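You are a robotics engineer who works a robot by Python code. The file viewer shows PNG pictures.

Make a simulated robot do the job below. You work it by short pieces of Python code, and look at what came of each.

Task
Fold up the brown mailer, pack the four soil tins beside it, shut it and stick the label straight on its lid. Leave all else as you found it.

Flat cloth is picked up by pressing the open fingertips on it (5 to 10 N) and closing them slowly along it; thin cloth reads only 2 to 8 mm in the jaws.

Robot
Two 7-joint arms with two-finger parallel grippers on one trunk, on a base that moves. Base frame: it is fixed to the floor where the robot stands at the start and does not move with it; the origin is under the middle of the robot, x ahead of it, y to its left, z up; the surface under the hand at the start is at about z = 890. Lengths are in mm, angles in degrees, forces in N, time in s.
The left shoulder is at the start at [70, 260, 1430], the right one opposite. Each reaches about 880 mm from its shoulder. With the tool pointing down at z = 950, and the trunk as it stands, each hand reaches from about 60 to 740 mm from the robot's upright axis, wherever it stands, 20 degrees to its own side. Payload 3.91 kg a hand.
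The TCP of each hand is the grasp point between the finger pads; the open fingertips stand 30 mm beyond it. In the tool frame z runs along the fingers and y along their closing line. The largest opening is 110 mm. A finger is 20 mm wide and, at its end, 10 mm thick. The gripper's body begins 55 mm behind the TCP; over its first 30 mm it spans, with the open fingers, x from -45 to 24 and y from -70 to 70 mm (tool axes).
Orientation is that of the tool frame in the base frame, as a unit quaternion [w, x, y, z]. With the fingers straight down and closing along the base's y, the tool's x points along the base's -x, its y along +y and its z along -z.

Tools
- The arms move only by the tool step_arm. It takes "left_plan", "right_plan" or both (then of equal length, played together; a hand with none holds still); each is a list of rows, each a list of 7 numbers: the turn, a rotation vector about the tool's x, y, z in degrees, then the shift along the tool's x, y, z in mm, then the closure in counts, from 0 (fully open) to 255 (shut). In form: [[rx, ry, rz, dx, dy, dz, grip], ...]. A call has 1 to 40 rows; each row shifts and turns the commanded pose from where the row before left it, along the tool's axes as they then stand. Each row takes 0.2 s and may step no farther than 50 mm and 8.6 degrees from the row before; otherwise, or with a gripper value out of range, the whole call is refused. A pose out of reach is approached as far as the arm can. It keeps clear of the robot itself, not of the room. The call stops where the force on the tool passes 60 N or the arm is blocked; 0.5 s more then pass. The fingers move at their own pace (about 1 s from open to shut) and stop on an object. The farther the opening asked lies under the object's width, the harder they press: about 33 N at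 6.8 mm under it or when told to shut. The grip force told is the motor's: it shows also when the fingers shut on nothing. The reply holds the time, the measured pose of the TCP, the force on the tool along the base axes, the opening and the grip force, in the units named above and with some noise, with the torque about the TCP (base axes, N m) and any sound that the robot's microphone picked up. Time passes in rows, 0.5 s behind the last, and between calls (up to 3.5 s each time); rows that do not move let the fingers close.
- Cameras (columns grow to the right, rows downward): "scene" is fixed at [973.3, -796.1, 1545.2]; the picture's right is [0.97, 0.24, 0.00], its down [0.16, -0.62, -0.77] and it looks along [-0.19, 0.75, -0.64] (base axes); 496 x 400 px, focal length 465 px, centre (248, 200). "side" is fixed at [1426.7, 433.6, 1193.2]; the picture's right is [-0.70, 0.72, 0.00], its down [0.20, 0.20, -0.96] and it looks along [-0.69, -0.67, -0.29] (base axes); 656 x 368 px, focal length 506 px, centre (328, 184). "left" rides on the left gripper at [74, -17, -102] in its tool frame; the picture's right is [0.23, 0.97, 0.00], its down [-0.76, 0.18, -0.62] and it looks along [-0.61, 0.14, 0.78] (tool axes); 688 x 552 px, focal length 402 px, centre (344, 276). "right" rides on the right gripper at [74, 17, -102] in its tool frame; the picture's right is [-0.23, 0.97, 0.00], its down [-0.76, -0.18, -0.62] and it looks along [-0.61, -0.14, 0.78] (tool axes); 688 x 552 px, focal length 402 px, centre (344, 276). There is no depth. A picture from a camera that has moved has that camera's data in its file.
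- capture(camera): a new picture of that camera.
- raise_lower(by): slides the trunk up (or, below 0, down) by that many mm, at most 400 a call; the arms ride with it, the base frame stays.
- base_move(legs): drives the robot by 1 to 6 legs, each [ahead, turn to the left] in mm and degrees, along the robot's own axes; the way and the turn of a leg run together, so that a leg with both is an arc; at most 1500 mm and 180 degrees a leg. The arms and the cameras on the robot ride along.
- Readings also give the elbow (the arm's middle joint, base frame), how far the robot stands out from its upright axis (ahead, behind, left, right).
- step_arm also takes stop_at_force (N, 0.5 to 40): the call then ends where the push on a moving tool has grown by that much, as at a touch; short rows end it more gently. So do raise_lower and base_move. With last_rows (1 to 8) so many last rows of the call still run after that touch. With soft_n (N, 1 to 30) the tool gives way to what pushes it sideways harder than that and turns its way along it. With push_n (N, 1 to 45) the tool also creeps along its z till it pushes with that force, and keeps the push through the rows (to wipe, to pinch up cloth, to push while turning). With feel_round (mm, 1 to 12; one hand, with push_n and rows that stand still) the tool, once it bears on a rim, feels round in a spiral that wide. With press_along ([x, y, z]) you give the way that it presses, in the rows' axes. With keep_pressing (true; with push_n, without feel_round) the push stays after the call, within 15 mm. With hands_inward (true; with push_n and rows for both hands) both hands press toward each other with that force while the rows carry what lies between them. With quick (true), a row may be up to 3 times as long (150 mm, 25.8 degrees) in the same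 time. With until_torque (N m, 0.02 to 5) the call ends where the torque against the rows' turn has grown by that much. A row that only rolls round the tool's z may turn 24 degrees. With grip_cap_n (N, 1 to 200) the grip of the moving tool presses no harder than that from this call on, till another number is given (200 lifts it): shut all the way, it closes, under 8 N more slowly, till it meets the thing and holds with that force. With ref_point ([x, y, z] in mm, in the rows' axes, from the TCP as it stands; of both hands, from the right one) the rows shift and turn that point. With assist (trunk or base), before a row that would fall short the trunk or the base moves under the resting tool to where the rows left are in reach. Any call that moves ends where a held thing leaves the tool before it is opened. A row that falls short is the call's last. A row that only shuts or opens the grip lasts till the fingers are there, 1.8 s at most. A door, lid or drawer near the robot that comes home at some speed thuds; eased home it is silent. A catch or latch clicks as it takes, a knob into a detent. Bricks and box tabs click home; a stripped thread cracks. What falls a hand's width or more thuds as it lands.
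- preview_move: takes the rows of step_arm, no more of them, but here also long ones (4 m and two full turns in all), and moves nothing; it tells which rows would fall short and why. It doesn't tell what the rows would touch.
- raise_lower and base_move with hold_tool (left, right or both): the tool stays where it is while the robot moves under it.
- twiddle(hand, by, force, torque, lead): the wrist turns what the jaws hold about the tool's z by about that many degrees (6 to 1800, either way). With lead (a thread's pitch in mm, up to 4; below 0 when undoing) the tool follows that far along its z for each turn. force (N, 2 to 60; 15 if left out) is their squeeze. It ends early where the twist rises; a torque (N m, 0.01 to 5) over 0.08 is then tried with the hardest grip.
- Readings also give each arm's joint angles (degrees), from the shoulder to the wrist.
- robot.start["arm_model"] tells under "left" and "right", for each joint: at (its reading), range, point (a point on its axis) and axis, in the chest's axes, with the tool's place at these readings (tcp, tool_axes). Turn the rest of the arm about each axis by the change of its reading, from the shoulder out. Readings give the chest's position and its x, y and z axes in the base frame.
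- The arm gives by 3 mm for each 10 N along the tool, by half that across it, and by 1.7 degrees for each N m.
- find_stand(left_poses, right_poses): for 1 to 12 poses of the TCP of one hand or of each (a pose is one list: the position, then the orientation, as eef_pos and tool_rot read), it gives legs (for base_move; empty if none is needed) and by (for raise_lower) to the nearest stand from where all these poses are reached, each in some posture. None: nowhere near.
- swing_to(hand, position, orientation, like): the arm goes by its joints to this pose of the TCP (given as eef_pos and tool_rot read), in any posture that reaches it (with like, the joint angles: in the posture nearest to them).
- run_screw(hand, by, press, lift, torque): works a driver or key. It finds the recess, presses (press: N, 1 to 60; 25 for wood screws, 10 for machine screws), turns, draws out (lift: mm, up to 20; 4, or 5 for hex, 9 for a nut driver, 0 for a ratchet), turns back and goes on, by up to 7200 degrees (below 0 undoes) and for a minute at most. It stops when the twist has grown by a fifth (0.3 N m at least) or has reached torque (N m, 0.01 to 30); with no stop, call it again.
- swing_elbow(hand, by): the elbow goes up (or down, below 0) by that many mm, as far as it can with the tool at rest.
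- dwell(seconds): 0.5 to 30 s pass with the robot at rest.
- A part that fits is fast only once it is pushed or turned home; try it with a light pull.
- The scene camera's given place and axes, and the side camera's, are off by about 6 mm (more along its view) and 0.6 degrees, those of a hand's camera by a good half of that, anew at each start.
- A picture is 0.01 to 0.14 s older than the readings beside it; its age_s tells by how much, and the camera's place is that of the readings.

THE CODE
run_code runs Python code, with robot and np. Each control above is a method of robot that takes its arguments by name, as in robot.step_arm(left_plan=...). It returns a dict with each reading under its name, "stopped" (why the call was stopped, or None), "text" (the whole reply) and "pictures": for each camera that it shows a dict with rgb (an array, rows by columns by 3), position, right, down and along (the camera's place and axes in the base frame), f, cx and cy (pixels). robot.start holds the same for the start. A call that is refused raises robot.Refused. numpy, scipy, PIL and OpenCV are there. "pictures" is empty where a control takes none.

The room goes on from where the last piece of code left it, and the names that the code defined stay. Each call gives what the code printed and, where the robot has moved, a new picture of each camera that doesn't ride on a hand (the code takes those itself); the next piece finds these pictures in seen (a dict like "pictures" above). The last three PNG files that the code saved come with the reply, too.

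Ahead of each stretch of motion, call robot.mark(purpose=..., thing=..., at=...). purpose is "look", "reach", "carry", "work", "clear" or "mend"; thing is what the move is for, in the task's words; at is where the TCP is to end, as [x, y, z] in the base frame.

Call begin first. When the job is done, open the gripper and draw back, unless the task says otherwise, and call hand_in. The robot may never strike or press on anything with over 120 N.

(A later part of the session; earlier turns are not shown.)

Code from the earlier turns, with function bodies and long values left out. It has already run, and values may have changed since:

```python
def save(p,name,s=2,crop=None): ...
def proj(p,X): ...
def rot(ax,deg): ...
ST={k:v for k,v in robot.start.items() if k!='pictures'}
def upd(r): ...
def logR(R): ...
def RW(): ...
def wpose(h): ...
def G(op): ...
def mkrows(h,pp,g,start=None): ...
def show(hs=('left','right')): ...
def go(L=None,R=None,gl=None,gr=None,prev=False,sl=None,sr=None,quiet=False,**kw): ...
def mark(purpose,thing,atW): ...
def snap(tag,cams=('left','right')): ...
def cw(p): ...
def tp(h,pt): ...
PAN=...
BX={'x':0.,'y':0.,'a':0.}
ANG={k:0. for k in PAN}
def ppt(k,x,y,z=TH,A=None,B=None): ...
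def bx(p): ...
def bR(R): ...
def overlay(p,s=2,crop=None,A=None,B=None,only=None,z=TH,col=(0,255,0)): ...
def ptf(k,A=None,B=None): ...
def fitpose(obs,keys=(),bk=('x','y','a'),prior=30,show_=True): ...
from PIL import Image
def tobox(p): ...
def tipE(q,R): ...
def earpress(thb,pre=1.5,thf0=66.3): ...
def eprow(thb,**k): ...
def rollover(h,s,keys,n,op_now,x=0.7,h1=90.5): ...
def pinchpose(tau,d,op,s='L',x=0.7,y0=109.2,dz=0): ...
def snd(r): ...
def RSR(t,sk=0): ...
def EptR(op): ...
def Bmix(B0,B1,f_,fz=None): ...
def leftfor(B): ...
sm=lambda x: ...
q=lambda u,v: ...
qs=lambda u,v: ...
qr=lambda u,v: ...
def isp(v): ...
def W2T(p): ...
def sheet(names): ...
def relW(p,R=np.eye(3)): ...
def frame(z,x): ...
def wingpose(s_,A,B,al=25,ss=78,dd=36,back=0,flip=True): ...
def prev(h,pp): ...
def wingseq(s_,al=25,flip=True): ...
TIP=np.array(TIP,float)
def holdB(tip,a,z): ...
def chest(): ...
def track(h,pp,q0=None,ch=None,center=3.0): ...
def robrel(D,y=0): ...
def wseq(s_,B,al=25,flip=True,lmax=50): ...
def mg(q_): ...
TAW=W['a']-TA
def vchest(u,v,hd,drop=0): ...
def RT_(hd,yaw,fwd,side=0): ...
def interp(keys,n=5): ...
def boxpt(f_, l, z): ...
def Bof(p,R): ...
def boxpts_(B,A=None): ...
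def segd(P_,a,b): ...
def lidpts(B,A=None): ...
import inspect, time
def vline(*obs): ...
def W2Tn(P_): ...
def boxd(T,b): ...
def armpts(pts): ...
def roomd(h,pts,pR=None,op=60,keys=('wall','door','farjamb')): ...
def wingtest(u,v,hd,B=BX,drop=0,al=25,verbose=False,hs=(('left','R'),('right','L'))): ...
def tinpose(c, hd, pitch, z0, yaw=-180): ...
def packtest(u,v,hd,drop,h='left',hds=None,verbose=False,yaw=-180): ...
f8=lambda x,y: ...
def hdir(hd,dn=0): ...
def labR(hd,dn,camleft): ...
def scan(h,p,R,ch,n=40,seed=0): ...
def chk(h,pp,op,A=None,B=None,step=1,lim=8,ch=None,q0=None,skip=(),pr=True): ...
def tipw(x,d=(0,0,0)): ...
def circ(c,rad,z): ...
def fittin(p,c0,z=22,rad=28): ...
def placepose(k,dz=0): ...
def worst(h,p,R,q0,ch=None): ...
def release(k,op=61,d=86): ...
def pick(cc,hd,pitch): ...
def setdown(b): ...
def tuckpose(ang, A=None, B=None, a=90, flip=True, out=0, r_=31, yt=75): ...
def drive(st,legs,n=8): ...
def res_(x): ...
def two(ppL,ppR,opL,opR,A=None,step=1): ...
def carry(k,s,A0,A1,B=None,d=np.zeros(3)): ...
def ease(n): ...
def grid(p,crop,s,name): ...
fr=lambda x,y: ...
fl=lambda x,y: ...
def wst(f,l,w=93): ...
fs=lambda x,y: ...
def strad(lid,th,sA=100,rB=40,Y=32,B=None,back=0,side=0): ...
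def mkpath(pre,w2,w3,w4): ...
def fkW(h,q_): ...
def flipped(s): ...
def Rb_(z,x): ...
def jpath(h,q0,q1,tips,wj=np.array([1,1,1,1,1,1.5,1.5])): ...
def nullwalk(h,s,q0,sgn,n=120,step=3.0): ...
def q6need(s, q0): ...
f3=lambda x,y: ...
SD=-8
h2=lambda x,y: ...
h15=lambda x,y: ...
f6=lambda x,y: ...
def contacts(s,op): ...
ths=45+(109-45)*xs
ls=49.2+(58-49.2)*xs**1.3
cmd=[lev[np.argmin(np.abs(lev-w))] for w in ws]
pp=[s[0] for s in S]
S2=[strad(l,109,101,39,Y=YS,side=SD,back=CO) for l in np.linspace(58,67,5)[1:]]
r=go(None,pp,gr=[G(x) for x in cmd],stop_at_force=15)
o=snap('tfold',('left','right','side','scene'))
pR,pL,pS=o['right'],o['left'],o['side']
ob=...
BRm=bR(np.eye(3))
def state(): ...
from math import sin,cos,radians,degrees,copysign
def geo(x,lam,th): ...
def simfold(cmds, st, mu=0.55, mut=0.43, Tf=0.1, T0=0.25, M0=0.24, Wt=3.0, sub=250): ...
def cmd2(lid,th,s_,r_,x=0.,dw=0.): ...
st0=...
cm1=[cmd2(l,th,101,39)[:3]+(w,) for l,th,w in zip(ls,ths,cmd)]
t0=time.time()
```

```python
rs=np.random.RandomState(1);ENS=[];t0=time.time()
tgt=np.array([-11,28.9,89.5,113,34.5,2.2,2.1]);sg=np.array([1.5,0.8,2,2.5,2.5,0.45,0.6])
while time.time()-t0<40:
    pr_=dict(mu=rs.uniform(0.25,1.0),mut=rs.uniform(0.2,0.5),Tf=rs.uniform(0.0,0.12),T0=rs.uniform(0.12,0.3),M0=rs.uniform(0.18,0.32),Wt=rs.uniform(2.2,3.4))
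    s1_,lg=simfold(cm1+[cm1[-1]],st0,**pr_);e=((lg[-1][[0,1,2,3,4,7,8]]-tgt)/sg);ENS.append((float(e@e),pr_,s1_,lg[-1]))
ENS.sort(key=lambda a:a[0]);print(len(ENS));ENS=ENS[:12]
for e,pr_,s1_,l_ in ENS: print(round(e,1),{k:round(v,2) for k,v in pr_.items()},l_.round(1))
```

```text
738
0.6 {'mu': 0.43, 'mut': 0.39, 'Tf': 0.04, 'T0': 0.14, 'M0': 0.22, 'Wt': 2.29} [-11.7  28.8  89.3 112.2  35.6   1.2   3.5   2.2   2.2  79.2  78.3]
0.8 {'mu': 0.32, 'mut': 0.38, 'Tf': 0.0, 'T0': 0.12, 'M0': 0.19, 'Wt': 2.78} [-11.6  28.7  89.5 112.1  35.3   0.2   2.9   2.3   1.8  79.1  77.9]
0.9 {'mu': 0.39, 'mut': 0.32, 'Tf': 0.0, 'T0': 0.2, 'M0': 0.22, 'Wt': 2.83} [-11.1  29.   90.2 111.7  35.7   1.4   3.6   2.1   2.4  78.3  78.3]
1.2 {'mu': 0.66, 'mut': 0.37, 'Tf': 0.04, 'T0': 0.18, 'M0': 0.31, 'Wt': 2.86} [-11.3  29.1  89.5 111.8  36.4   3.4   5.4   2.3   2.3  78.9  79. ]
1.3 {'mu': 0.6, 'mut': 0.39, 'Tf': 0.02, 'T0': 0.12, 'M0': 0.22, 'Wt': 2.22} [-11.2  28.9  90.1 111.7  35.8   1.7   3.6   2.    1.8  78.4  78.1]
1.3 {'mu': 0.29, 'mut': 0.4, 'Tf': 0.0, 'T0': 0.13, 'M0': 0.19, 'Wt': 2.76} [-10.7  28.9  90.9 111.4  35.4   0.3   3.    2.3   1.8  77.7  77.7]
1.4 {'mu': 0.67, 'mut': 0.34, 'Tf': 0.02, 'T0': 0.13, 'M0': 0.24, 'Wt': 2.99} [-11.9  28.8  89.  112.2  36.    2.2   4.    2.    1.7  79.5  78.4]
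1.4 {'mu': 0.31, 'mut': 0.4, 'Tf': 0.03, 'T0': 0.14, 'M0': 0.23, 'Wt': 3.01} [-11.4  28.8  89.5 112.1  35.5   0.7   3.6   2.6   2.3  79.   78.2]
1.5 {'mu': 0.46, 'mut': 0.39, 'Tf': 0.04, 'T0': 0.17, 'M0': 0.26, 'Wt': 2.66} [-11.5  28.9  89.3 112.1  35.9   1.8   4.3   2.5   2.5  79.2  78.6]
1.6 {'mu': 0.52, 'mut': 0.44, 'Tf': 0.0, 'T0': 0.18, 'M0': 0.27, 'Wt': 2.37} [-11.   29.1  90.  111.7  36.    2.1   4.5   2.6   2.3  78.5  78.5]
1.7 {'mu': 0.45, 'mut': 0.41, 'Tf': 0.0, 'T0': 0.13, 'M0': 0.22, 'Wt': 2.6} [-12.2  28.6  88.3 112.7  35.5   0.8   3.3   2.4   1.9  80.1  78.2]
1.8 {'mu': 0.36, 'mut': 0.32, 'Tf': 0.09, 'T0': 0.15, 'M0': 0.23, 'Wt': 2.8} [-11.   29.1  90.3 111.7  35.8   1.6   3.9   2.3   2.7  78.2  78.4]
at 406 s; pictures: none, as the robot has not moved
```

```python
def lin(a,b,n): return [tuple(np.array(a)+(np.array(b)-np.array(a))*(i+1)/n) for i in range(n)]
def trial(keys,name,show=False):
    out=[]
    for e,pr_,s1_,l_ in ENS:
        x0=s1_['x'];cm=[];pc=s1_['cmd']
        for k,n in keys:
            c_=cmd2(*k[:4],x=x0+(k[4] if len(k)>4 else 0),dw=-0.8);cm+=lin(pc,c_,n);pc=c_
        s2_,lg=simfold(cm+[cm[-1]],s1_,**pr_);lg[:,0]-=x0
        i=np.argmax(lg[:,9]<66.5) if (lg[:,9]<66.5).any() else -1
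        out.append(np.r_[lg[-1],lg[i,10],lg[:,0].min(),lg[:,1].max()])
        if show: print(lg.round(1));show=False
    out=np.array(out);print(name,'\n  mean',out.mean(0).round(1).tolist(),'\n  min ',out.min(0).round(1).tolist(),'\n  max ',out.max(0).round(1).tolist())
print('x lam th s r NA NB Fx Fz tipX tipZ | tipZ at entry, xmin, lam max')
trial([((61,110,113,33),5)],'squeeze')
trial([((60,125,113,33,-5),8)],'squeeze more')
trial([((60,80,85,42),5),((60,109,85,42),5)],'A85')
trial([((60,80,65,44),7),((60,109,65,44),5)],'A65',True)
trial([((59,80,55,45),7),((59.5,109,55,45),5)],'A55')
trial([((59,89,65,44),7),((60,109,65,44),5)],'A65 no back-off')
```

```text
x lam th s r NA NB Fx Fz tipX tipZ | tipZ at entry, xmin, lam max
squeeze 
  mean [-10.1, 26.9, 89.9, 122.9, 31.3, 2.8, 4.3, 2.2, 1.9, 78.8, 73.2, 73.2, -10.1, 28.6] 
  min  [-11.6, 26.5, 87.3, 120.8, 30.9, 1.5, 3.2, 1.8, 1.3, 75.0, 72.5, 72.5, -11.6, 28.3] 
  max  [-7.9, 27.6, 93.8, 124.2, 32.2, 5.6, 6.7, 2.6, 2.5, 81.4, 73.7, 73.7, -7.9, 28.9]
squeeze more 
  mean [-22.0, 26.4, 92.1, 128.9, 28.0, 3.2, 4.8, 2.3, 1.8, 76.6, 71.0, 71.0, -22.0, 28.8] 
  min  [-24.2, 25.8, 87.3, 124.7, 27.4, 1.6, 3.3, 1.6, 0.9, 67.8, 69.9, 69.9, -24.2, 28.4] 
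  max  [-17.5, 27.6, 100.9, 131.0, 29.6, 7.5, 8.5, 2.7, 2.6, 81.4, 71.8, 71.8, -17.5, 29.0]
A85 
  mean [-15.7, 25.3, 83.1, 99.9, 37.0, 0.7, 3.1, 2.1, 2.0, 85.2, 72.7, 72.7, -15.7, 28.5] 
  min  [-18.9, 24.3, 77.4, 97.1, 35.7, 0.0, 2.6, 1.8, 1.6, 80.0, 71.7, 71.7, -18.9, 28.0] 
  max  [-12.6, 26.6, 88.7, 103.0, 38.3, 2.8, 3.9, 2.5, 2.7, 90.3, 73.7, 73.7, -12.6, 29.0]
[[ -0.6  28.2  87.2 107.   36.4   0.    3.1   2.3   2.2  81.2  77.8]
 [ -0.8  27.6  85.1 101.   37.    0.    2.9   2.1   2.1  83.3  77.6]
 [ -1.   27.2  82.8  94.5  37.4   0.    2.8   2.    2.   85.4  77.8]
 [ -1.1  26.9  80.4  87.8  37.6   0.    2.6   1.8   1.9  87.5  78.5]
 [ -1.1  26.7  77.9  80.8  37.7   0.    2.4   1.6   1.8  89.6  79.8]
 [ -1.1  26.7  75.3  73.7  37.7   0.    2.2   1.5   1.6  91.7  81.6]
 [ -1.1  26.9  72.7  66.6  37.7   0.    1.9   1.5   1.3  93.7  83.9]
 [ -3.6  26.5  75.1  69.3  37.7   0.    2.7   2.    1.8  91.9  81.2]
 [ -6.5  26.1  77.6  71.9  37.7   0.    2.8   2.1   1.8  90.   78.3]
 [ -9.5  25.6  79.7  74.6  37.7   0.    2.9   2.2   1.9  88.2  75.7]
 [-12.6  25.2  81.5  77.4  37.7   0.    2.9   2.3   1.9  86.7  73.3]
 [-15.5  24.8  83.5  79.8  37.6   2.4   3.4   2.2   2.5  84.9  71.1]
 [-15.7  24.7  83.3  79.9  37.6   2.4   3.4   1.8   2.3  85.1  71. ]]
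A65 
  mean [-15.6, 24.5, 83.2, 79.9, 37.2, 1.3, 3.2, 2.1, 2.2, 85.1, 70.8, 70.8, -15.6, 28.3] 
  min  [-19.5, 23.3, 76.3, 75.8, 35.8, 0.0, 2.5, 1.8, 1.5, 77.6, 69.7, 69.7, -19.5, 27.7] 
  max  [-11.0, 26.6, 91.2, 83.6, 39.2, 3.9, 4.2, 2.4, 3.6, 91.4, 71.9, 71.9, -11.0, 28.8]
A55 
  mean [-14.8, 24.7, 84.2, 69.2, 37.1, 2.2, 3.5, 2.1, 2.6, 84.2, 70.7, 70.7, -14.8, 28.2] 
  min  [-18.0, 23.3, 78.3, 65.6, 35.8, 0.4, 2.7, 1.8, 1.6, 77.2, 69.7, 69.7, -18.0, 27.7] 
  max  [-10.7, 26.7, 91.6, 72.0, 39.2, 4.4, 4.3, 2.4, 4.3, 89.6, 72.2, 72.2, -10.7, 28.8]
A65 no back-off 
  mean [-16.8, 23.9, 80.9, 81.0, 36.4, 0.4, 2.9, 2.1, 1.9, 87.3, 70.3, 70.3, -16.8, 28.2] 
  min  [-20.1, 23.1, 75.3, 78.5, 35.6, 0.0, 2.5, 1.8, 1.5, 82.7, 69.2, 69.2, -20.1, 27.8] 
  max  [-14.1, 25.4, 85.9, 84.1, 38.1, 3.1, 3.8, 2.4, 3.1, 92.2, 71.8, 71.8, -14.1, 28.7]
at 406 s; pictures: none, as the robot has not moved
```

```python
trial([((61,88,65,35),7),((61,109,65,30),5)],'A65 r35>30',True)
trial([((61,88,65,35),7),((61,109,65,33),5)],'A65 r35>33')
trial([((61,88,50,35),7),((61,109,50,31),5)],'A50 r35>31')
trial([((61,88,80,35),7),((61,109,80,30),5)],'A80 r35>30')
trial([((61,88,55,34),7),((61,112,55,29),5)],'A55 r34>29')
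trial([((60,88,55,35),7),((61,110,55,31),5)],'A55 60>61')
trial([((58,88,55,35),7),((60.5,110,55,31),5)],'A55 58>60.5')
print([np.round(cmd2(*k),1).tolist() for k in [(61,89,114,34),(61,88,65,35),(61,109,65,30),(61,88,50,35),(61,109,50,31)]])
```

```text
[[ -1.1  28.2  87.6 107.2  35.7   0.    3.2   2.4   2.3  80.9  77.7]
 [ -2.   27.7  85.9 101.7  35.7   0.    3.1   2.3   2.2  82.5  77.2]
 [ -2.8  27.3  84.1  95.8  35.7   0.    2.9   2.2   2.1  84.2  77.4]
 [ -3.7  27.1  82.2  89.8  35.7   0.    2.8   2.1   2.   85.9  78. ]
 [ -4.5  27.1  80.2  83.7  35.7   0.    2.7   2.    1.8  87.6  79.2]
 [ -5.6  27.2  78.1  77.7  35.7   0.    2.4   1.9   1.5  89.3  80.9]
 [ -5.9  27.1  75.6  71.3  34.    1.6   2.6   1.6   2.7  91.4  82.5]
 [ -6.6  27.   77.   72.   32.5   2.3   3.5   2.    2.9  90.2  81. ]
 [ -7.5  26.7  78.7  72.8  30.9   2.6   3.8   2.2   3.1  88.9  79.2]
 [ -8.5  26.4  80.2  73.7  29.3   3.    4.2   2.3   3.2  87.7  77.4]
 [ -9.6  26.1  81.8  74.7  27.8   3.3   4.7   2.4   3.4  86.4  75.7]
 [-10.8  25.8  83.2  75.9  26.2   3.7   5.1   2.5   3.6  85.2  73.9]
 [-11.1  25.6  82.9  76.   26.    3.3   4.7   2.3   3.2  85.4  73.6]]
A65 r35>30 
  mean [-10.4, 25.9, 84.4, 75.3, 26.4, 4.0, 5.1, 2.3, 3.5, 84.0, 73.7, 73.7, -10.4, 28.3] 
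  min  [-11.6, 25.3, 81.5, 73.8, 25.5, 2.1, 3.7, 1.7, 2.6, 80.5, 72.4, 72.4, -11.6, 28.0] 
  max  [-8.9, 26.6, 88.2, 76.6, 27.5, 7.0, 7.1, 2.9, 4.5, 86.7, 75.1, 75.1, -8.9, 28.7]
A65 r35>33 
  mean [-10.6, 25.8, 86.2, 75.5, 29.1, 4.1, 4.9, 2.2, 3.3, 82.3, 72.4, 72.4, -10.6, 28.3] 
  min  [-11.9, 25.1, 83.3, 73.9, 28.2, 2.2, 3.7, 1.4, 2.5, 79.0, 71.3, 71.3, -11.9, 28.0] 
  max  [-9.1, 26.5, 89.8, 76.8, 30.2, 7.1, 6.8, 2.8, 4.3, 85.1, 73.8, 73.8, -9.1, 28.7]
A50 r35>31 
  mean [-8.8, 26.3, 87.9, 59.1, 27.0, 5.7, 5.7, 2.3, 4.7, 80.7, 72.8, 72.8, -8.8, 28.1] 
  min  [-10.1, 25.2, 84.3, 57.5, 25.5, 3.2, 4.6, 1.1, 3.3, 76.8, 71.1, 71.1, -10.1, 27.7] 
  max  [-7.4, 27.2, 92.0, 60.4, 28.3, 8.6, 7.4, 2.8, 5.7, 84.2, 74.4, 74.4, -7.5, 28.6]
A80 r35>30 
  mean [-12.0, 25.8, 82.0, 91.7, 27.1, 2.9, 4.4, 2.2, 2.7, 86.2, 74.7, 74.7, -12.0, 28.5] 
  min  [-13.1, 25.3, 79.7, 90.5, 26.6, 1.6, 3.3, 1.9, 2.1, 84.0, 73.5, 73.5, -13.1, 28.2] 
  max  [-11.0, 26.1, 84.4, 92.7, 27.8, 5.1, 6.2, 2.6, 3.3, 88.3, 75.9, 75.9, -11.0, 28.7]
A55 r34>29 
  mean [-10.1, 26.0, 86.7, 65.2, 24.6, 5.4, 6.0, 2.4, 4.4, 81.9, 72.5, 72.5, -10.1, 28.2] 
  min  [-11.6, 24.9, 82.7, 63.3, 23.3, 2.9, 4.5, 1.2, 3.2, 77.2, 70.9, 70.9, -11.6, 27.8] 
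  max  [-8.3, 27.0, 91.6, 66.7, 25.8, 8.6, 8.0, 3.0, 5.5, 85.7, 74.1, 74.1, -8.4, 28.6]
A55 60>61 
  mean [-9.2, 26.3, 88.3, 64.4, 27.1, 5.5, 5.7, 2.3, 4.5, 80.4, 72.5, 72.5, -9.2, 28.3] 
  min  [-10.7, 25.3, 84.5, 62.6, 25.7, 3.0, 4.5, 1.3, 3.2, 76.1, 71.0, 71.0, -10.7, 27.9] 
  max  [-7.6, 27.3, 92.7, 65.9, 28.4, 8.8, 7.5, 2.9, 5.7, 83.9, 74.4, 74.4, -7.6, 28.7]
A55 58>60.5 
  mean [-9.1, 26.9, 88.4, 64.4, 27.2, 5.7, 5.7, 2.4, 4.8, 80.2, 73.9, 73.9, -9.1, 29.0] 
  min  [-10.6, 25.7, 84.6, 62.8, 25.7, 3.2, 4.5, 1.3, 3.4, 76.4, 72.2, 72.2, -10.6, 28.6] 
  max  [-7.7, 27.8, 92.4, 65.8, 28.6, 9.5, 7.3, 2.9, 6.6, 83.9, 76.2, 76.2, -7.7, 29.7]
[[49.2, 115.1, 34.7, 39.4], [28.3, 102.9, -0.6, 76.3], [22.0, 102.9, -0.7, 63.6], [21.8, 99.3, -5.2, 89.7], [15.5, 98.8, -5.3, 77.2]]
at 406 s; pictures: none, as the robot has not moved
```

```python
def simv(cm,ens,sub=120):
    # cm: (P,N,4) finger points Ax,Az,Bx,Bz in the present box frame
    P,N=cm.shape[:2];E=len(ens);g=lambda k:np.array([e[2][k] for e in ens])[None].repeat(P,0).astype(float);pg=lambda k:np.array([e[1][k] for e in ens])[None]
    x0=g('x');x=x0*0;lam,th,dx,dz,dw,fA,fB,fT,fL,thmax,lmin=[g(k) for k in ('lam','th','dx','dz','dw','fA','fB','fT','fL','thmax','lmin')]
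    mu,mut,Tf,T0,M0,Wt=[pg(k) for k in ('mu','mut','Tf','T0','M0','Wt')]
    px,pz,ph,w=ens[0][2]['cmd'];yx,yz=cos(radians(ph)),-sin(radians(ph))
    P0=np.stack([px-yx*w/2-x0,pz-yz*w/2+0*x0,px+yx*w/2-x0,pz+yz*w/2+0*x0],-1);off=P0-P0.mean(1,keepdims=True)
    pc=P0;sA=None;K=12.;log=[]
    for j in range(N):
        pn=cm[:,j][:,None]+off
        for i in range(sub):
            q=pc+(pn-pc)*min(1,(i+1)/(0.7*sub));ex,ez=q[...,2]-q[...,0],q[...,3]-q[...,1];L=np.hypot(ex,ez);yx,yz=ex/L,ez/L
            Ax,Az,Bx,Bz=q[...,0]+dx-yx*dw/2,q[...,1]+dz-yz*dw/2,q[...,2]+dx+yx*dw/2,q[...,3]+dz+yz*dw/2
            Hx=x-66;Hz=69.85;c,s=np.cos(lam),np.sin(lam);Cx,Cz=Hx+129.5*c,Hz+129.5*s;c2,s2=np.cos(lam-th),np.sin(lam-th)
            s_=(Ax-Hx)*c+(Az-Hz)*s;nA=-(Ax-Hx)*s+(Az-Hz)*c-1.35;r_=(Bx-Cx)*c2+(Bz-Cz)*s2;nB=-(Bx-Cx)*s2+(Bz-Cz)*c2-1.35
            NA=np.maximum(0,-K*nA);NB=np.maximum(0,-K*nB)
            if sA is not None: fA=fA+K*(s_-sA);fB=fB+K*(r_-rB)
            sA,rB=s_,r_;fA=np.clip(fA,-mu*NA,mu*NA);fB=np.clip(fB,-mu*NB,mu*NB)
            FAx,FAz=NA*s+fA*c,-NA*c+fA*s;FBx,FBz=NB*s2+fB*c2,-NB*c2+fB*s2
            td=np.degrees(th);thmax=np.maximum(thmax,td);rest=0.7*thmax-28;M=M0*(td-rest)/(thmax-rest)
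            fold=90-np.degrees(lam);lmin=np.maximum(lmin,fold);rl=0.7*lmin-28;TL=T0*(fold-rl)/(lmin-rl)
            ddx=(FAx+FBx+fT)*0.016;dl=(((Ax-Hx)*FAz-(Az-Hz)*FAx+(Bx-Hx)*FBz-(Bz-Hz)*FBx)/1000+TL+fL)*0.0011;dth=(NB*r_/1000-M)*0.012
            x=x+ddx;lam=lam+dl;th=th+dth
            cap=mut*np.maximum(0.1,Wt-FAz-FBz);fT=np.clip(fT-K*ddx,-cap,cap);fL=np.clip(fL-dl*60,-Tf,Tf)
            dx=dx+0.016*(-FAx-FBx-3.0*dx);dz=dz+0.016*(-FAz-FBz-3.0*dz);dw=dw+0.04*(((FAx-FBx)*yx+(FAz-FBz)*yz)/2-4.9*dw)
        pc=pn;log.append(np.stack([x,np.degrees(lam),np.degrees(th),s_,r_,NA,NB,-FAx-FBx,-FAz-FBz,Cx+62*c2-1.35*s2-x,Cz+62*s2],-1))
    return np.array(log).transpose(1,2,0,3),P0.mean((0,1))
_,P00=simv(np.zeros((1,1,4))+[30,127,66,104],ENS,1);print(P00.round(1))
NS=(7,6)
def mk(X):
    X=X.reshape(len(X),-1,4);out=[];pc=np.tile(P00,(len(X),1))
    for j,n in enumerate(NS):
        out+=[pc+(X[:,j]-pc)*(i+1)/n for i in range(n)];pc=X[:,j]
    return np.stack(out+[pc],1)
def cost(lg,cm):
    tx,tz=lg[...,9],lg[...,10];w=np.hypot(cm[...,2]-cm[...,0],cm[...,3]-cm[...,1]);phi=np.degrees(np.arctan2(cm[...,1]-cm[...,3],cm[...,2]-cm[...,0]))
    c=np.maximum(0,tx[...,-1]-60)+3*np.maximum(0,np.where(tx>65,72.5-tz,0)).max(-1)+0.15*np.abs(lg[...,0]).max(-1)+0.5*np.maximum(0,22-lg[...,4]).max(-1)+0.5*np.maximum(0,tx[...,-1]*-1+48)+0.3*np.maximum(0,lg[...,1]-38).max(-1)+0.5*np.maximum(0,20-lg[...,3]).max(-1)
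    return 0.5*c.mean(1)+0.5*c.max(1)+np.maximum(0,w-106).max(1)+0.3*np.maximum(0,-10-phi).max(1)
m_=np.array([-25,94,70,106,-25,94,50,106.]);sd=np.array([12,7,5,6,12,7,7,6.]);t0=time.time();rs=np.random.RandomState(0);Cv=np.diag(sd**2)
while time.time()-t0<45:
    X=rs.multivariate_normal(m_,Cv,160);cm=mk(X);lg,_=simv(cm,ENS[:8]);c_=np.nan_to_num(cost(lg,cm),nan=1e3);el=X[np.argsort(c_)[:24]]
    d_=el-m_;Cv=0.5*Cv+0.5*d_.T@d_/len(el)+0.05*np.eye(8);m_=el.mean(0)
print(c_.min().round(2),m_.round(1));cm=mk(m_[None]);lg,_=simv(cm,ENS);print(lg[0].mean(0).round(1));print(lg[0,:,-1].round(1))
```

```text
[ 30.8 124.2  64.8 101.1]
1.29 [-33.5  95.2  70.1 113.5 -30.5  90.8  41.9 102.9]
[[ -1.4  28.9  85.2 103.1  35.5   1.1   3.6   2.4   2.2  82.9  80.9]
 [ -2.5  29.   81.3  94.   35.5   0.7   3.2   2.2   2.1  86.2  83.7]
 [ -3.4  29.2  78.1  84.7  35.5   0.1   2.8   2.1   1.9  88.8  86.3]
 [ -3.9  29.4  75.2  75.   35.5   0.    2.5   1.9   1.7  91.   88.9]
 [ -4.1  29.6  72.6  65.1  35.5   0.    2.3   1.7   1.6  92.8  91.5]
 [ -4.2  29.8  70.2  55.1  35.5   0.    2.1   1.6   1.5  94.4  94.1]
 [ -4.2  30.1  68.   45.   35.5   0.    1.9   1.3   1.4  95.8  96.7]
 [ -6.9  30.1  71.3  47.8  35.2   0.4   2.7   2.1   1.9  93.5  93.9]
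 [ -7.7  29.9  76.5  48.7  32.7   3.1   3.9   2.1   3.9  89.8  89.3]
 [ -7.9  29.5  83.2  49.   29.9   5.4   5.4   2.1   5.3  84.5  83.8]
 [ -8.1  29.3  91.1  49.3  28.    8.6   7.3   2.1   7.   77.5  78.7]
 [ -8.1  29.5 100.3  49.5  27.4  12.8   9.2   1.7   9.   68.4  75. ]
 [ -8.1  29.5 110.6  49.5  27.4  16.2  10.6   1.   10.6  57.7  72.5]
 [ -8.   29.5 112.1  49.4  27.4  15.5   8.6   0.5  10.5  56.   72.2]]
[[ -8.3  28.8 111.3  49.9  26.2  14.7   8.7   1.    9.8  56.9  70.7]
 [ -7.6  28.5 113.3  49.5  25.8  12.2   7.5   1.7   9.   54.8  69.9]
 [ -6.8  30.5 115.1  48.   29.2  15.    7.6  -0.2  10.7  52.8  73.9]
 [ -9.   30.5 109.3  49.8  29.   20.5  10.9  -0.9  12.6  58.9  74.9]
 [ -7.8  30.3 113.7  48.6  28.8  17.1   7.6  -1.3  10.7  54.3  73.6]
 [ -7.2  29.2 115.7  48.3  27.1  11.8   7.    1.7   8.9  52.2  71.1]
 [ -7.8  30.4 112.   49.1  29.   19.    8.5  -1.6  11.5  56.1  74.1]
 [ -9.   28.  109.3  50.9  24.8  13.1   9.4   3.    9.8  59.1  69.5]
 [ -8.1  29.6 111.2  49.5  27.5  16.2   9.7   0.8  10.8  57.   72.4]
 [ -7.4  31.  113.2  48.4  29.9  17.8   9.1  -0.5  11.8  54.7  75.1]
 [ -6.9  29.4 113.1  49.1  27.3  14.7   8.2   0.6   9.9  55.   71.7]
 [-10.3  28.1 107.6  51.4  24.7  14.4   9.6   2.   10.4  60.8  69.8]]
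at 406 s; pictures: none, as the robot has not moved
```

```python
def cost(lg,cm):
    tx,tz=lg[...,9],lg[...,10];w=np.hypot(cm[...,2]-cm[...,0],cm[...,3]-cm[...,1]);phi=np.degrees(np.arctan2(cm[...,1]-cm[...,3],cm[...,2]-cm[...,0]))
    c=np.maximum(0,tx[...,-1]-59)+3*np.maximum(0,np.where(tx>64,75-tz,0)).max(-1)+0.15*np.abs(lg[...,0]).max(-1)+0.5*np.maximum(0,22-lg[...,4]).max(-1)+0.5*np.maximum(0,50-tx[...,-1])+0.3*np.maximum(0,lg[...,1]-39).max(-1)+0.5*np.maximum(0,20-lg[...,3]).max(-1)
    return 0.5*c.mean(1)+0.5*c.max(1)+np.maximum(0,w-106).max(1)+0.6*np.maximum(0,PHM-phi).max(1)
SOL={}
for PHM in (-3,-7):
    m_=np.array([-28,98,72,108,-26,95,44,103.]);Cv=np.diag(np.array([7,4,4,4,7,4,4,4.])**2);t0=time.time()
    while time.time()-t0<25:
        X=rs.multivariate_normal(m_,Cv,160);cm=mk(X);lg,_=simv(cm,ENS[:8]);c_=np.nan_to_num(cost(lg,cm),nan=1e3);el=X[np.argsort(c_)[:24]]
        d_=el-m_;Cv=0.5*Cv+0.5*d_.T@d_/len(el)+0.05*np.eye(8);m_=el.mean(0)
    SOL[PHM]=m_.copy();print(PHM,c_.min().round(2),m_.round(1));cm=mk(m_[None]);lg,_=simv(cm,ENS);print(lg[0].mean(0).round(1)[[2,6,8,10,11,12,13]]);print(lg[0,:,-1].min(0).round(1),lg[0,:,-1].max(0).round(1))
```

```text
-3 3.29 [-33.  111.7  71.  116.6 -26.7 100.3  27.7 102.3]
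[[ -3.3  29.6  77.3  88.2  35.8   0.    2.6   2.    1.7  89.3  88.1]
 [ -3.7  30.9  65.7  53.3  35.6   0.    1.6   1.    1.3  96.8 100.9]
 [-12.4  30.9  76.2  61.4  34.6   0.    3.3   2.6   2.   89.6  92.3]
 [-20.7  30.5  87.4  68.5  33.    4.4   5.2   2.6   4.1  80.5  83.8]
 [-21.2  29.7  98.   69.   29.3   9.4   8.1   2.5   6.7  70.7  76.4]
 [-21.4  29.1 111.7  69.2  27.5  16.1  11.3   2.    9.3  56.5  71.4]
 [-21.4  28.5 113.7  69.   26.8  13.4   8.9   2.    8.1  54.3  70. ]]
[-25.1  26.9 106.6  67.   24.    9.8   7.1   0.8   6.4  49.4  67.4] [-19.5  29.7 118.2  72.2  28.7  19.6  11.4   4.   10.6  61.9  72.2]
-7 2.67 [-33.5 103.4  69.9 116.2 -31.6  96.1  32.  103.4]
[[ -3.6  29.6  77.6  86.5  35.7   0.    2.7   2.    1.7  89.1  87.8]
 [ -4.3  30.9  66.7  49.3  35.5   0.    1.8   1.2   1.3  96.2 100.1]
 [-12.1  30.9  75.8  55.9  34.8   0.    3.2   2.5   1.9  90.   92.7]
 [-16.3  30.4  89.   59.   30.7   6.3   6.1   2.5   5.7  79.1  82.6]
 [-16.6  30.1  99.2  59.2  28.6  10.8   8.6   2.7   8.   69.4  76.9]
 [-16.8  30.1 111.5  59.2  28.1  16.3  10.7   2.4  10.5  56.7  73.5]
 [-16.8  29.9 113.2  59.1  27.7  14.5   8.5   2.1  10.   54.8  72.8]]
[-20.7  27.8 106.3  57.3  24.3  10.7   6.9   1.2   8.   50.6  69.6] [-15.   31.4 117.1  62.1  30.1  20.5  10.9   3.3  12.7  62.2  75.7]
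at 406 s; pictures: none, as the robot has not moved
```

```python
chN=chest();sR=wpose('right');A0_,B0_=[tobox(x) for x in contacts(sR,ST['right_gripper_width'])];print(A0_,B0_,P00)
DZ=np.array([A0_[0]+B0_[0]-P00[0]-P00[2],A0_[2]+B0_[2]-P00[1]-P00[3]])/2;print('shift',DZ)
Yax=sR[1]@rot([0,1,0],-SD)[:,0];print('hand x in box',(BRm.T@Yax).round(3))
def fpose(c4,side=SD,Yc=None):
    # pose from the two fingertip corner points (box X,Z)
    Yc=B0_[1] if Yc is None else Yc
    a=bx([c4[0]+DZ[0],Yc,c4[1]+DZ[1]]);b=bx([c4[2]+DZ[0],Yc,c4[3]+DZ[1]]);w=np.linalg.norm(b-a);y=(b-a)/w;x=BRm[:,1]
    R=np.column_stack([x,y,np.cross(x,y)])@rot([0,1,0],side);return ((a+b)/2-R@np.array([9.5,0,29.5]),R),w
m0=np.array([-33.5,96,70.1,114.5,-30.5,91.5,41.5,104])
qn=np.array(ST['right_joint angles'],float)
for nm,mm in (('m0',m0),('-7',SOL[-7])):
  for side in (-8,-16,-24,-32):
    cm=mk(mm[None])[0];seq=[fpose(c,SD+(side-SD)*min(1,(i+1)/7))[0] for i,c in enumerate(cm)]
    t_=track('right',seq,qn,center=0.5);r=robot.preview_move(right_plan=mkrows('right',seq,100))
    print(nm,side,'e',round(max(x[1] for x in t_),1),t_[6][0].round(0),t_[-1][0].round(0),r['text'][:150])
```

```text
[ 31.8  38.4 125.7] [ 66.1  36.4 102.8] [ 30.8 124.2  64.8 101.1]
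shift [1.2 1.6]
hand x in box [ 0.1  1.  -0. ]
m0 -8 e 16.1 [ 68. -17.   4.   7.  -0. -84. -78.] [ 69. -17.   4.   4.   0. -81. -79.] right hand would fall short: row 8, 9, 10, 11, 12, 13, 14 (row 8: the arm is stretched; short by 4.0 mm and 1.0 degrees; the last pose is in reach wit
m0 -16 e 11.1 [ 62. -16.  11.  19.   5. -89. -87.] [ 63. -16.  11.  17.   0. -87. -83.] right hand would fall short: row 10, 11, 12, 13, 14 (row 10: the arm is stretched; short by 6.0 mm and 0.0 degrees; the last pose is in reach with the
m0 -24 e 8.0 [ 60. -16.  19.  24.   6. -92. -92.] [ 68. -12.  21.   5.   0. -80. -87.] right hand would fall short: row 11, 12, 13, 14 (row 11: the arm is stretched; short by 4.0 mm and 0.0 degrees; the last pose is in reach with the tru
m0 -32 e 7.5 [ 59. -15.  28.  26.   6. -92. -96.] [ 62. -13.  29.  17.   0. -87. -91.] right hand would fall short: row 11, 12, 13, 14 (row 11: the arm is stretched; short by 3.0 mm and 0.0 degrees; the last pose is in reach with the tru
-7 -8 e 9.1 [ 58. -18.  -1.  29.   9. -93. -86.] [ 63. -17.   2.  17.   0. -86. -79.] right hand would fall short: row 11, 12, 13, 14 (row 11: the arm is stretched; short by 3.0 mm and 0.0 degrees; the last pose is in reach with the tru
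-7 -16 e 3.5 [ 56. -18.   7.  33.   9. -95. -91.] [ 64. -15.  11.  15.   0. -83. -83.] right hand would fall short: row 13, 14 (row 13: the arm is stretched; short by 5.0 mm and 0.0 degrees; the last pose is in reach with the trunk moved
-7 -24 e 0.7 [ 55. -18.  16.  36.   8. -95. -94.] [ 66. -13.  21.  11.  -0. -80. -88.] every row is in reach
-7 -32 e 0.6 [ 55. -18.  26.  37.   6. -96. -97.] [ 65. -12.  30.  11.  -0. -81. -93.] every row is in reach
at 406 s; pictures: scene, side
```

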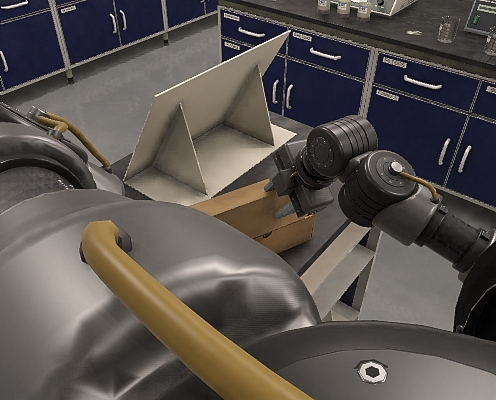

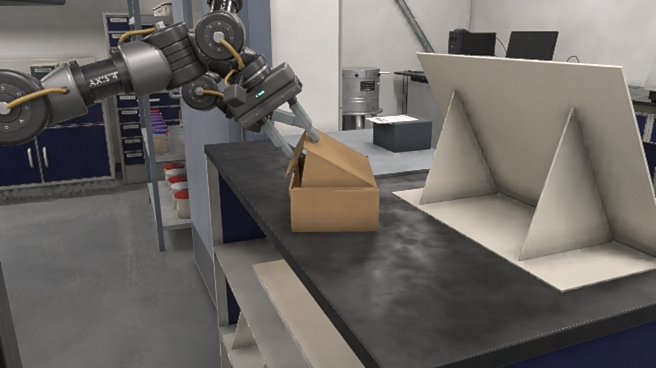

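```python
ch0=chest()
cm=mk(m0[None]);lg,_=simv(cm,ENS);print(lg[0].mean(0).round(1)[[2,6,8,10,11,12,13]]);print(lg[0,:,-1].min(0).round(1),lg[0,:,-1].max(0).round(1))
for drop in (50,70,90,110):
  ch2=(ch0[0]-[0,0,drop],ch0[1])
  for side in (-8,-16):
    seq=[sR]+[fpose(c,SD+(side-SD)*min(1,(i+1)/7))[0] for i,c in enumerate(cm[0])]+[fpose([-32,85,45,88],side)[0],fpose([-22,72,70,76],side)[0]]
    t_=track('right',seq,qn,ch2,center=0.5);Q=np.array([x[0] for x in t_])
    print(drop,side,'e',round(max(x[1] for x in t_),1),'q2',Q[:,1].min().round(0),'q4',Q[:,3].min().round(0),'q6',Q[:,5].min().round(0),Q[7].round(0),Q[-3].round(0),Q[-1].round(0))
  print('  left',track('left',[wpose('left')]*2,ch=ch2,center=0)[-1][0].round(0))
```

```text
[[ -3.4  29.3  77.8  84.8  35.5   0.    2.7   2.    1.8  89.   86.8]
 [ -4.2  30.3  67.4  45.3  35.4   0.    1.8   1.3   1.4  96.   97.9]
 [ -8.1  30.2  75.6  49.4  33.    2.8   3.7   2.1   3.6  90.4  90.9]
 [ -8.6  29.6  89.9  50.1  27.9   8.1   7.1   2.2   6.7  78.5  79.9]
 [ -8.7  29.7  99.1  50.4  27.1  12.3   9.2   1.8   8.8  69.6  76. ]
 [ -8.6  29.8 109.4  50.4  27.   16.2  10.8   1.1  10.5  58.9  73.2]
 [ -8.6  29.8 111.   50.2  27.   15.5   8.8   0.7  10.4  57.2  73. ]]
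[-11.3  28.1 105.8  48.7  23.9  11.7   7.1  -1.4   9.   53.3  70.1] [ -7.3  31.3 114.7  52.6  29.6  20.6  11.    3.2  12.6  62.8  75.9]
50 -8 e 1.9 q2 -19.0 q4 11.0 q6 -106.0 [  62.  -19.   -1.   29.   14. -100.  -89.] [ 69. -17.   4.  12.  -0. -90. -78.] [  50.  -17.   -3.   47.   -1. -100.  -77.]
50 -16 e 0.0 q2 -19.0 q4 20.0 q6 -106.0 [  60.  -18.    6.   34.   14. -102.  -93.] [ 66. -17.  11.  21.   7. -94. -88.] [  49.  -19.    3.   50.   11. -100.  -92.]
  left [  78.   20. -126.  106.  -34.  -94.  -17.]
70 -8 e 0.0 q2 -19.0 q4 18.0 q6 -109.0 [  62.  -19.   -2.   32.   16. -104.  -90.] [ 68. -18.   3.  19.   6. -96. -82.] [  51.  -18.   -6.   50.   10. -103.  -86.]
70 -16 e 0.0 q2 -19.0 q4 26.0 q6 -109.0 [  60.  -18.    5.   37.   17. -105.  -94.] [ 65. -18.   9.  26.  14. -98. -93.] [  50.  -19.    0.   51.   19. -103.  -97.]
  left [  78.   22. -122.  109.  -35.  -95.  -21.]
90 -8 e 0.0 q2 -19.0 q4 23.0 q6 -112.0 [  62.  -19.   -4.   35.   18. -107.  -91.] [  68.  -19.    1.   23.   14. -100.  -89.] [  52.  -18.  -10.   51.   21. -106.  -94.]
90 -16 e 0.0 q2 -19.0 q4 30.0 q6 -112.0 [  61.  -19.    3.   39.   19. -108.  -95.] [  65.  -18.    7.   30.   16. -102.  -94.] [  51.  -19.   -1.   53.   21. -106.  -98.]
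  left [  78.   25. -117.  112.  -35.  -95.  -25.]
110 -8 e 0.0 q2 -19.0 q4 27.0 q6 -115.0 [  63.  -19.   -5.   37.   19. -111.  -92.] [  68.  -19.   -1.   27.   16. -104.  -91.] [  53.  -17.  -11.   53.   22. -109.  -94.]
110 -16 e 0.0 q2 -19.0 q4 33.0 q6 -115.0 [  61.  -19.    2.   41.   20. -111.  -96.] [  65.  -18.    6.   33.   18. -105.  -95.] [  52.  -18.   -3.   55.   22. -109.  -98.]
  left [  77.   27. -112.  114.  -35.  -96.  -31.]
at 406 s; pictures: none, as the robot has not moved
```

```python
mark('mend','tuck flap of the mailer',fpose(m0[4:],-14)[0][0])
r=upd(robot.raise_lower(by=-75,hold_tool='both'));print(r['stopped'],ST['t'],ST['trunk travel left (down, up)']);snd(r);show();state()
o=snap('low',('left','right','side','scene'));pR,pL,pS=o['right'],o['left'],o['side']
Image.fromarray(overlay(pR,1.5,only=['lid','tuck','sL','F'],z=0)).save('/tmp/b.png')
Image.fromarray(overlay(pS,6,(240,80,390,240),only=['lid','tuck','oL','F'],z=0)).save('/tmp/c.png')
```

```text
None 408.1 [-861.0, 79.0]
[]
left tcp [  9.8 254.3 127.5] tip [ 37.5 247.  118.6] z [0.92, -0.25, -0.3] x [0.29, -0.05, 0.95] F [0.8 0.  0.5] op 13.3 0.1 q [78, 23, -121, 110, -35, -95, -22]
right tcp [-45.6  41.  138.6] tip [-28.8  38.4 113.9] z [0.56, -0.08, -0.82] x [-0.32, -0.94, -0.12] F [-0.7  0.5  2.7] op 41.2 0.8 q [30, -6, -33, 96, 24, -91, -82]
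A s 112.4 Y 39.6 off -1.4 B r 33.9 Y 37.5 off 0.2 [ 30.6  39.6 124.6] [ 64.8  37.5 101.7]
tip [79.  -0.  77.5] wall top [67.6 50.  66.7] tool z [-0.6 -0.1 -0.8] y [ 0.8 -0.1 -0.6] F [ 0.9 -0.3  2.7]
at 408 s; pictures: scene, side, b.png, c.png
```

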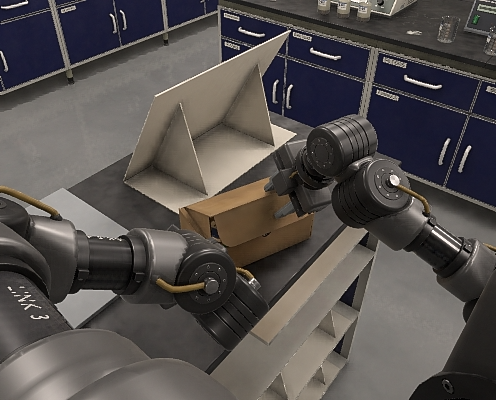

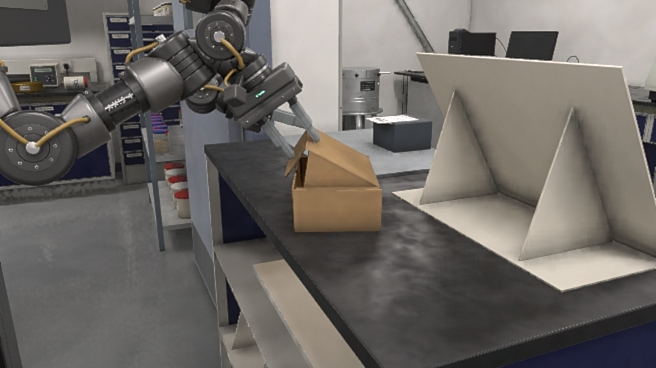

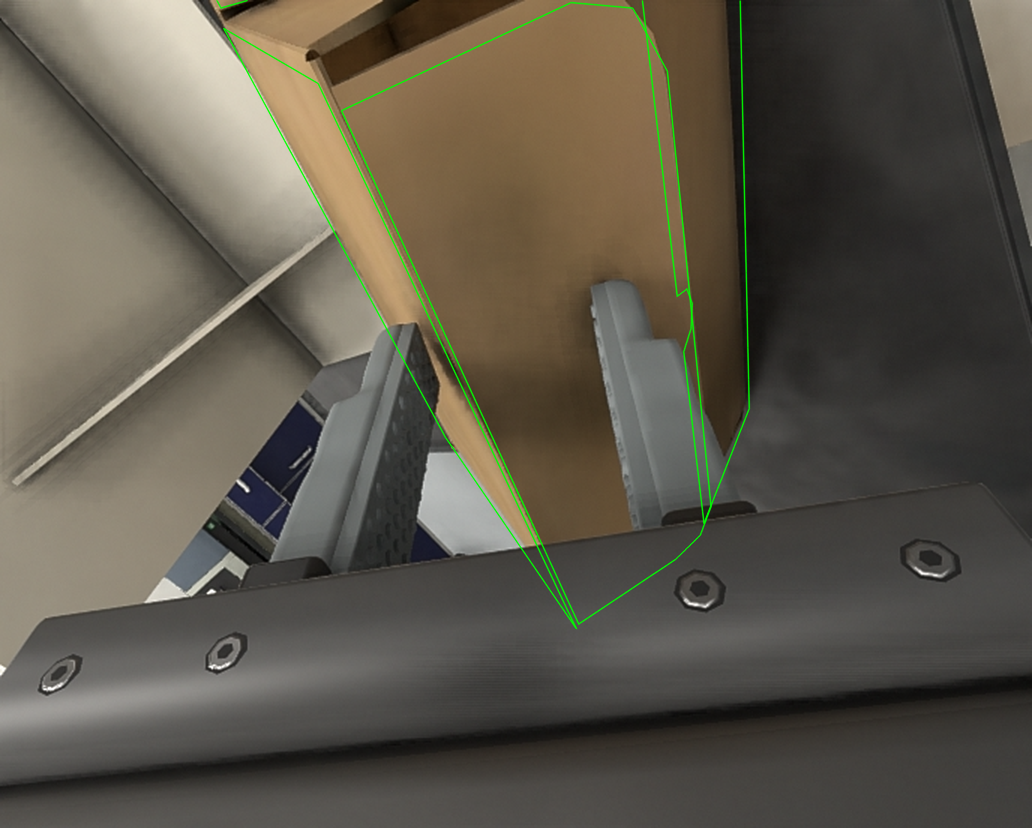

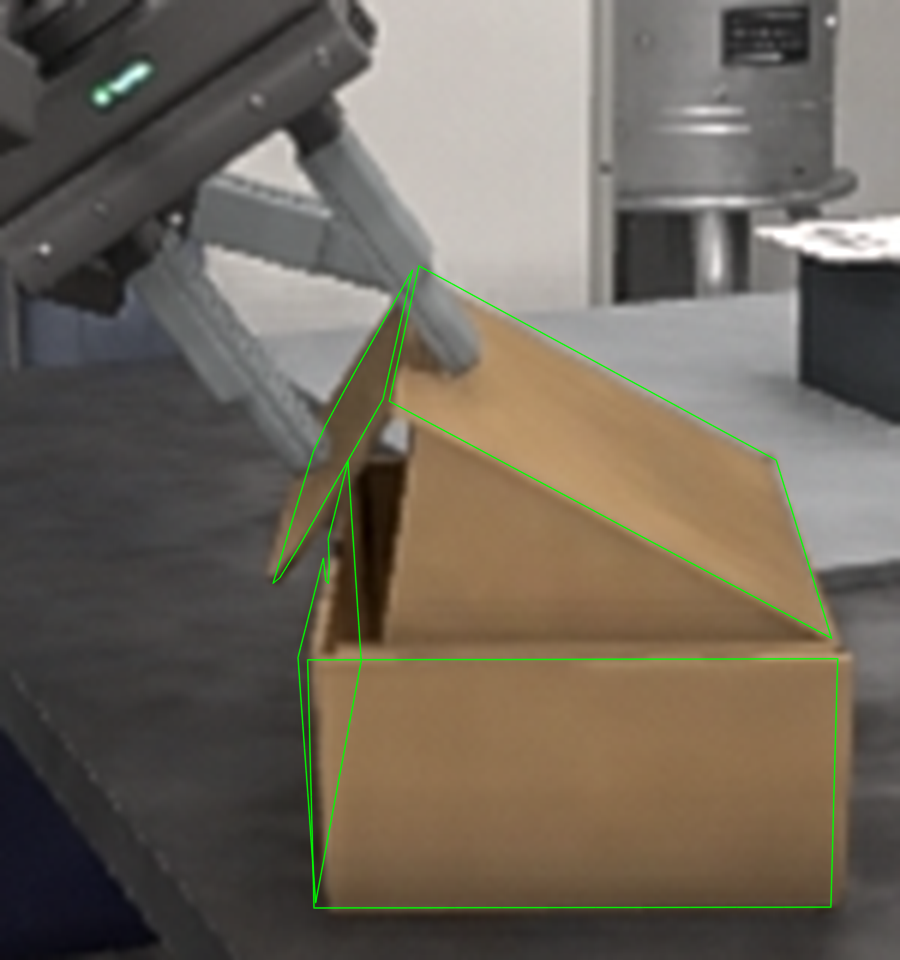

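```python
grid(o['scene'],(160,160,330,270),6,'/tmp/a.png');grid(pL,(400,140,688,400),4,'/tmp/b.png')
```

```text
at 408 s; pictures: a.png, b.png
```

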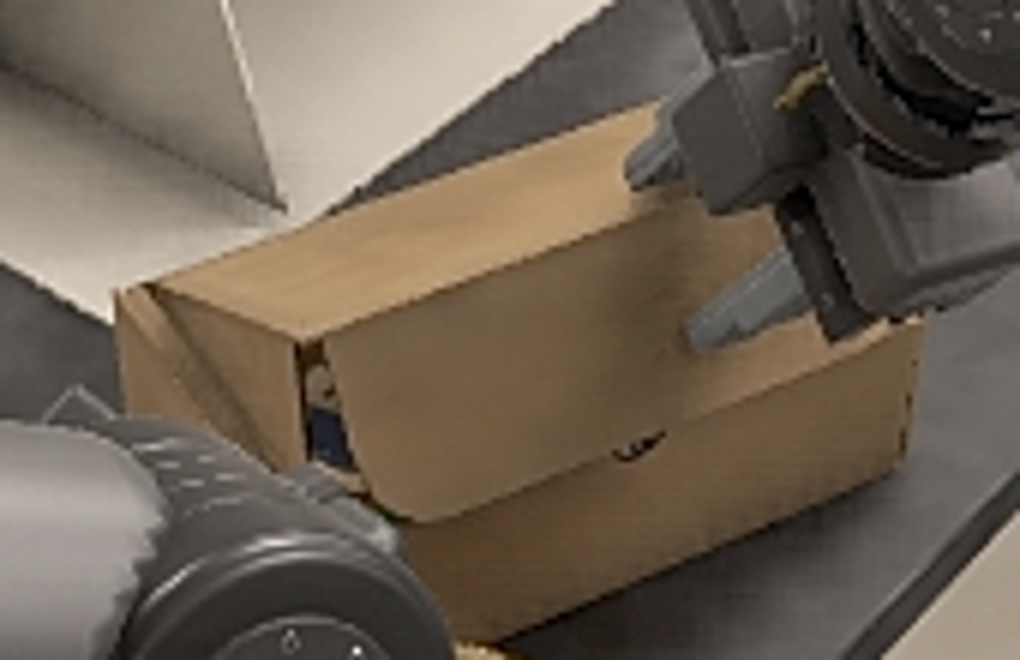

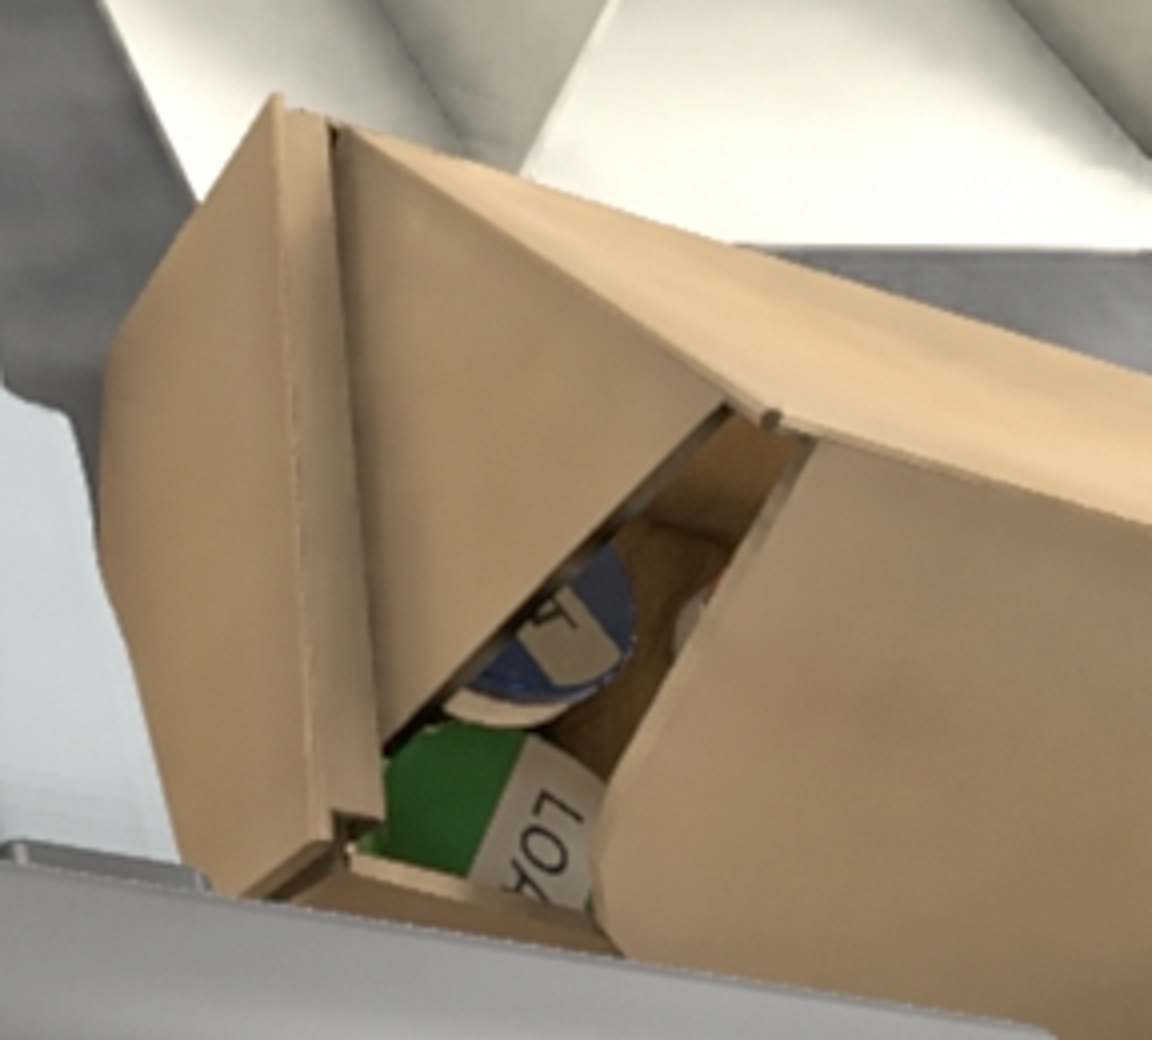

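```python
import inspect
print(o.keys(), [p['tag'] for p in (pL,pR,pS)], pL['cam'],pR['cam'],pS['cam'])
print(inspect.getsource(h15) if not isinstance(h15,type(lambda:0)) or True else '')
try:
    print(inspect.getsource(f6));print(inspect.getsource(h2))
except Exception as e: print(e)
pC=o['scene']
l4=lambda x,y:np.array([400+x/4,140+y/4])
s6=lambda x,y:np.array([160+x/6,160+y/6])
obs=[(pL,'oR',(-67.5,-175.5,0),l4(277,93)),(pL,'lid',(-264,-96.5,1.35),l4(770,418)),(pL,'F',(133.5,-105,1.35),l4(350,858)),(pL,'tuck',(-264,-92,0),l4(818,440)),
(pR,'lid',(-264,96.5,1.35),h15(313,55)),(pR,'tuck',(-264,92,0),h15(334,86)),
(pS,'oL',(67.5,175.5,0),f6(322,657)),(pS,'oL',(-67.5,175.5,0),f6(852,657)),(pS,'lid',(-264,96.5,0),f6(393,405)),(pS,'tuck',(-326,74,0),f6(270,574)),
(pC,'oR',(-67.5,-175.5,0),s6(115,290)),(pC,'lid',(-264,96.5,0),s6(302,340))]
BX_old=dict(BX);ANG_old=dict(ANG)
for p,k,xy,uv in obs: print(p['cam'],k,xy,uv.round(1),proj(cw(p),ppt(k,*xy)).round(1))
print(PAN['oL'],PAN['oR'])
```

```text
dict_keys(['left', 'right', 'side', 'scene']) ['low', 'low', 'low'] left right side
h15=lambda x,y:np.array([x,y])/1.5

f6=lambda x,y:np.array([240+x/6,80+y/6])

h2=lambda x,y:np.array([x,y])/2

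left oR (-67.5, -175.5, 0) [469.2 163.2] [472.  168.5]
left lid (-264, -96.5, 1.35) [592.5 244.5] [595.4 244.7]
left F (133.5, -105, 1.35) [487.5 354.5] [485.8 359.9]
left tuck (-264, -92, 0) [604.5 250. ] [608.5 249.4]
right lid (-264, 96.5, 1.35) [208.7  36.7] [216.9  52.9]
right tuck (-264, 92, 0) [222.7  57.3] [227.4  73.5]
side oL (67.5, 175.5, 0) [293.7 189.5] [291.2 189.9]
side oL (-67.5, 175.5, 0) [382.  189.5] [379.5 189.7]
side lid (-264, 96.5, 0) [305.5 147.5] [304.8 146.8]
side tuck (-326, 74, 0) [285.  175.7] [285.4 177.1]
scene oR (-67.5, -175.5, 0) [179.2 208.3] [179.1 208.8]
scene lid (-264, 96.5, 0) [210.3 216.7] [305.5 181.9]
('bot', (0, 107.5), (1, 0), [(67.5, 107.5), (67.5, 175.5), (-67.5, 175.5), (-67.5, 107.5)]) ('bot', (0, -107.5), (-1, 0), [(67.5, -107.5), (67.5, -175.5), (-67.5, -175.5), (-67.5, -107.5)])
at 408 s; pictures: none, as the robot has not moved
```

```python
obs[-1]=(pC,'lid',(-264,-96.5,0),s6(302,340))
print(proj(cw(pC),ppt('lid',-264,-96.5,0)))
fitpose(obs,keys=('lid','tuck'),bk=('x','y','a','z'))
BRm=rot([0,0,1],BX['a'])
state()
Image.fromarray(overlay(pL,2,only=['lid','tuck','F','oR','oL'],z=0)).save('a.png')
Image.fromarray(overlay(pR,2,only=['lid','tuck','F','oR','oL'],z=0)).save('b.png')
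Image.fromarray(overlay(pS,6,crop=(240,80,420,220),only=['lid','tuck','F','oR','oL'],z=0)).save('c.png')
```

```text
[209.3 216.4]
pose {'x': 28.9, 'y': 47.6, 'a': 160.7, 'z': -2.1, 'lid': 62.4, 'tuck': 83.1}
res [3.1 0.5 0.5 0.7 2.4 2.1 0.7 0.5 1.6 1.5 0.9 0.8]
A s 115.8 Y 38.4 off -1.7 B r 33.6 Y 36.0 off -0.4 [ 34.5  38.4 124.6] [ 68.7  36.  101.7]
tip [84.6 -0.  78.1] wall top [67.6 50.  66.8] tool z [-0.6 -0.1 -0.8] y [ 0.8 -0.1 -0.6] F [ 0.9 -0.3  2.7]
at 408 s; pictures: a.png, b.png, c.png
```

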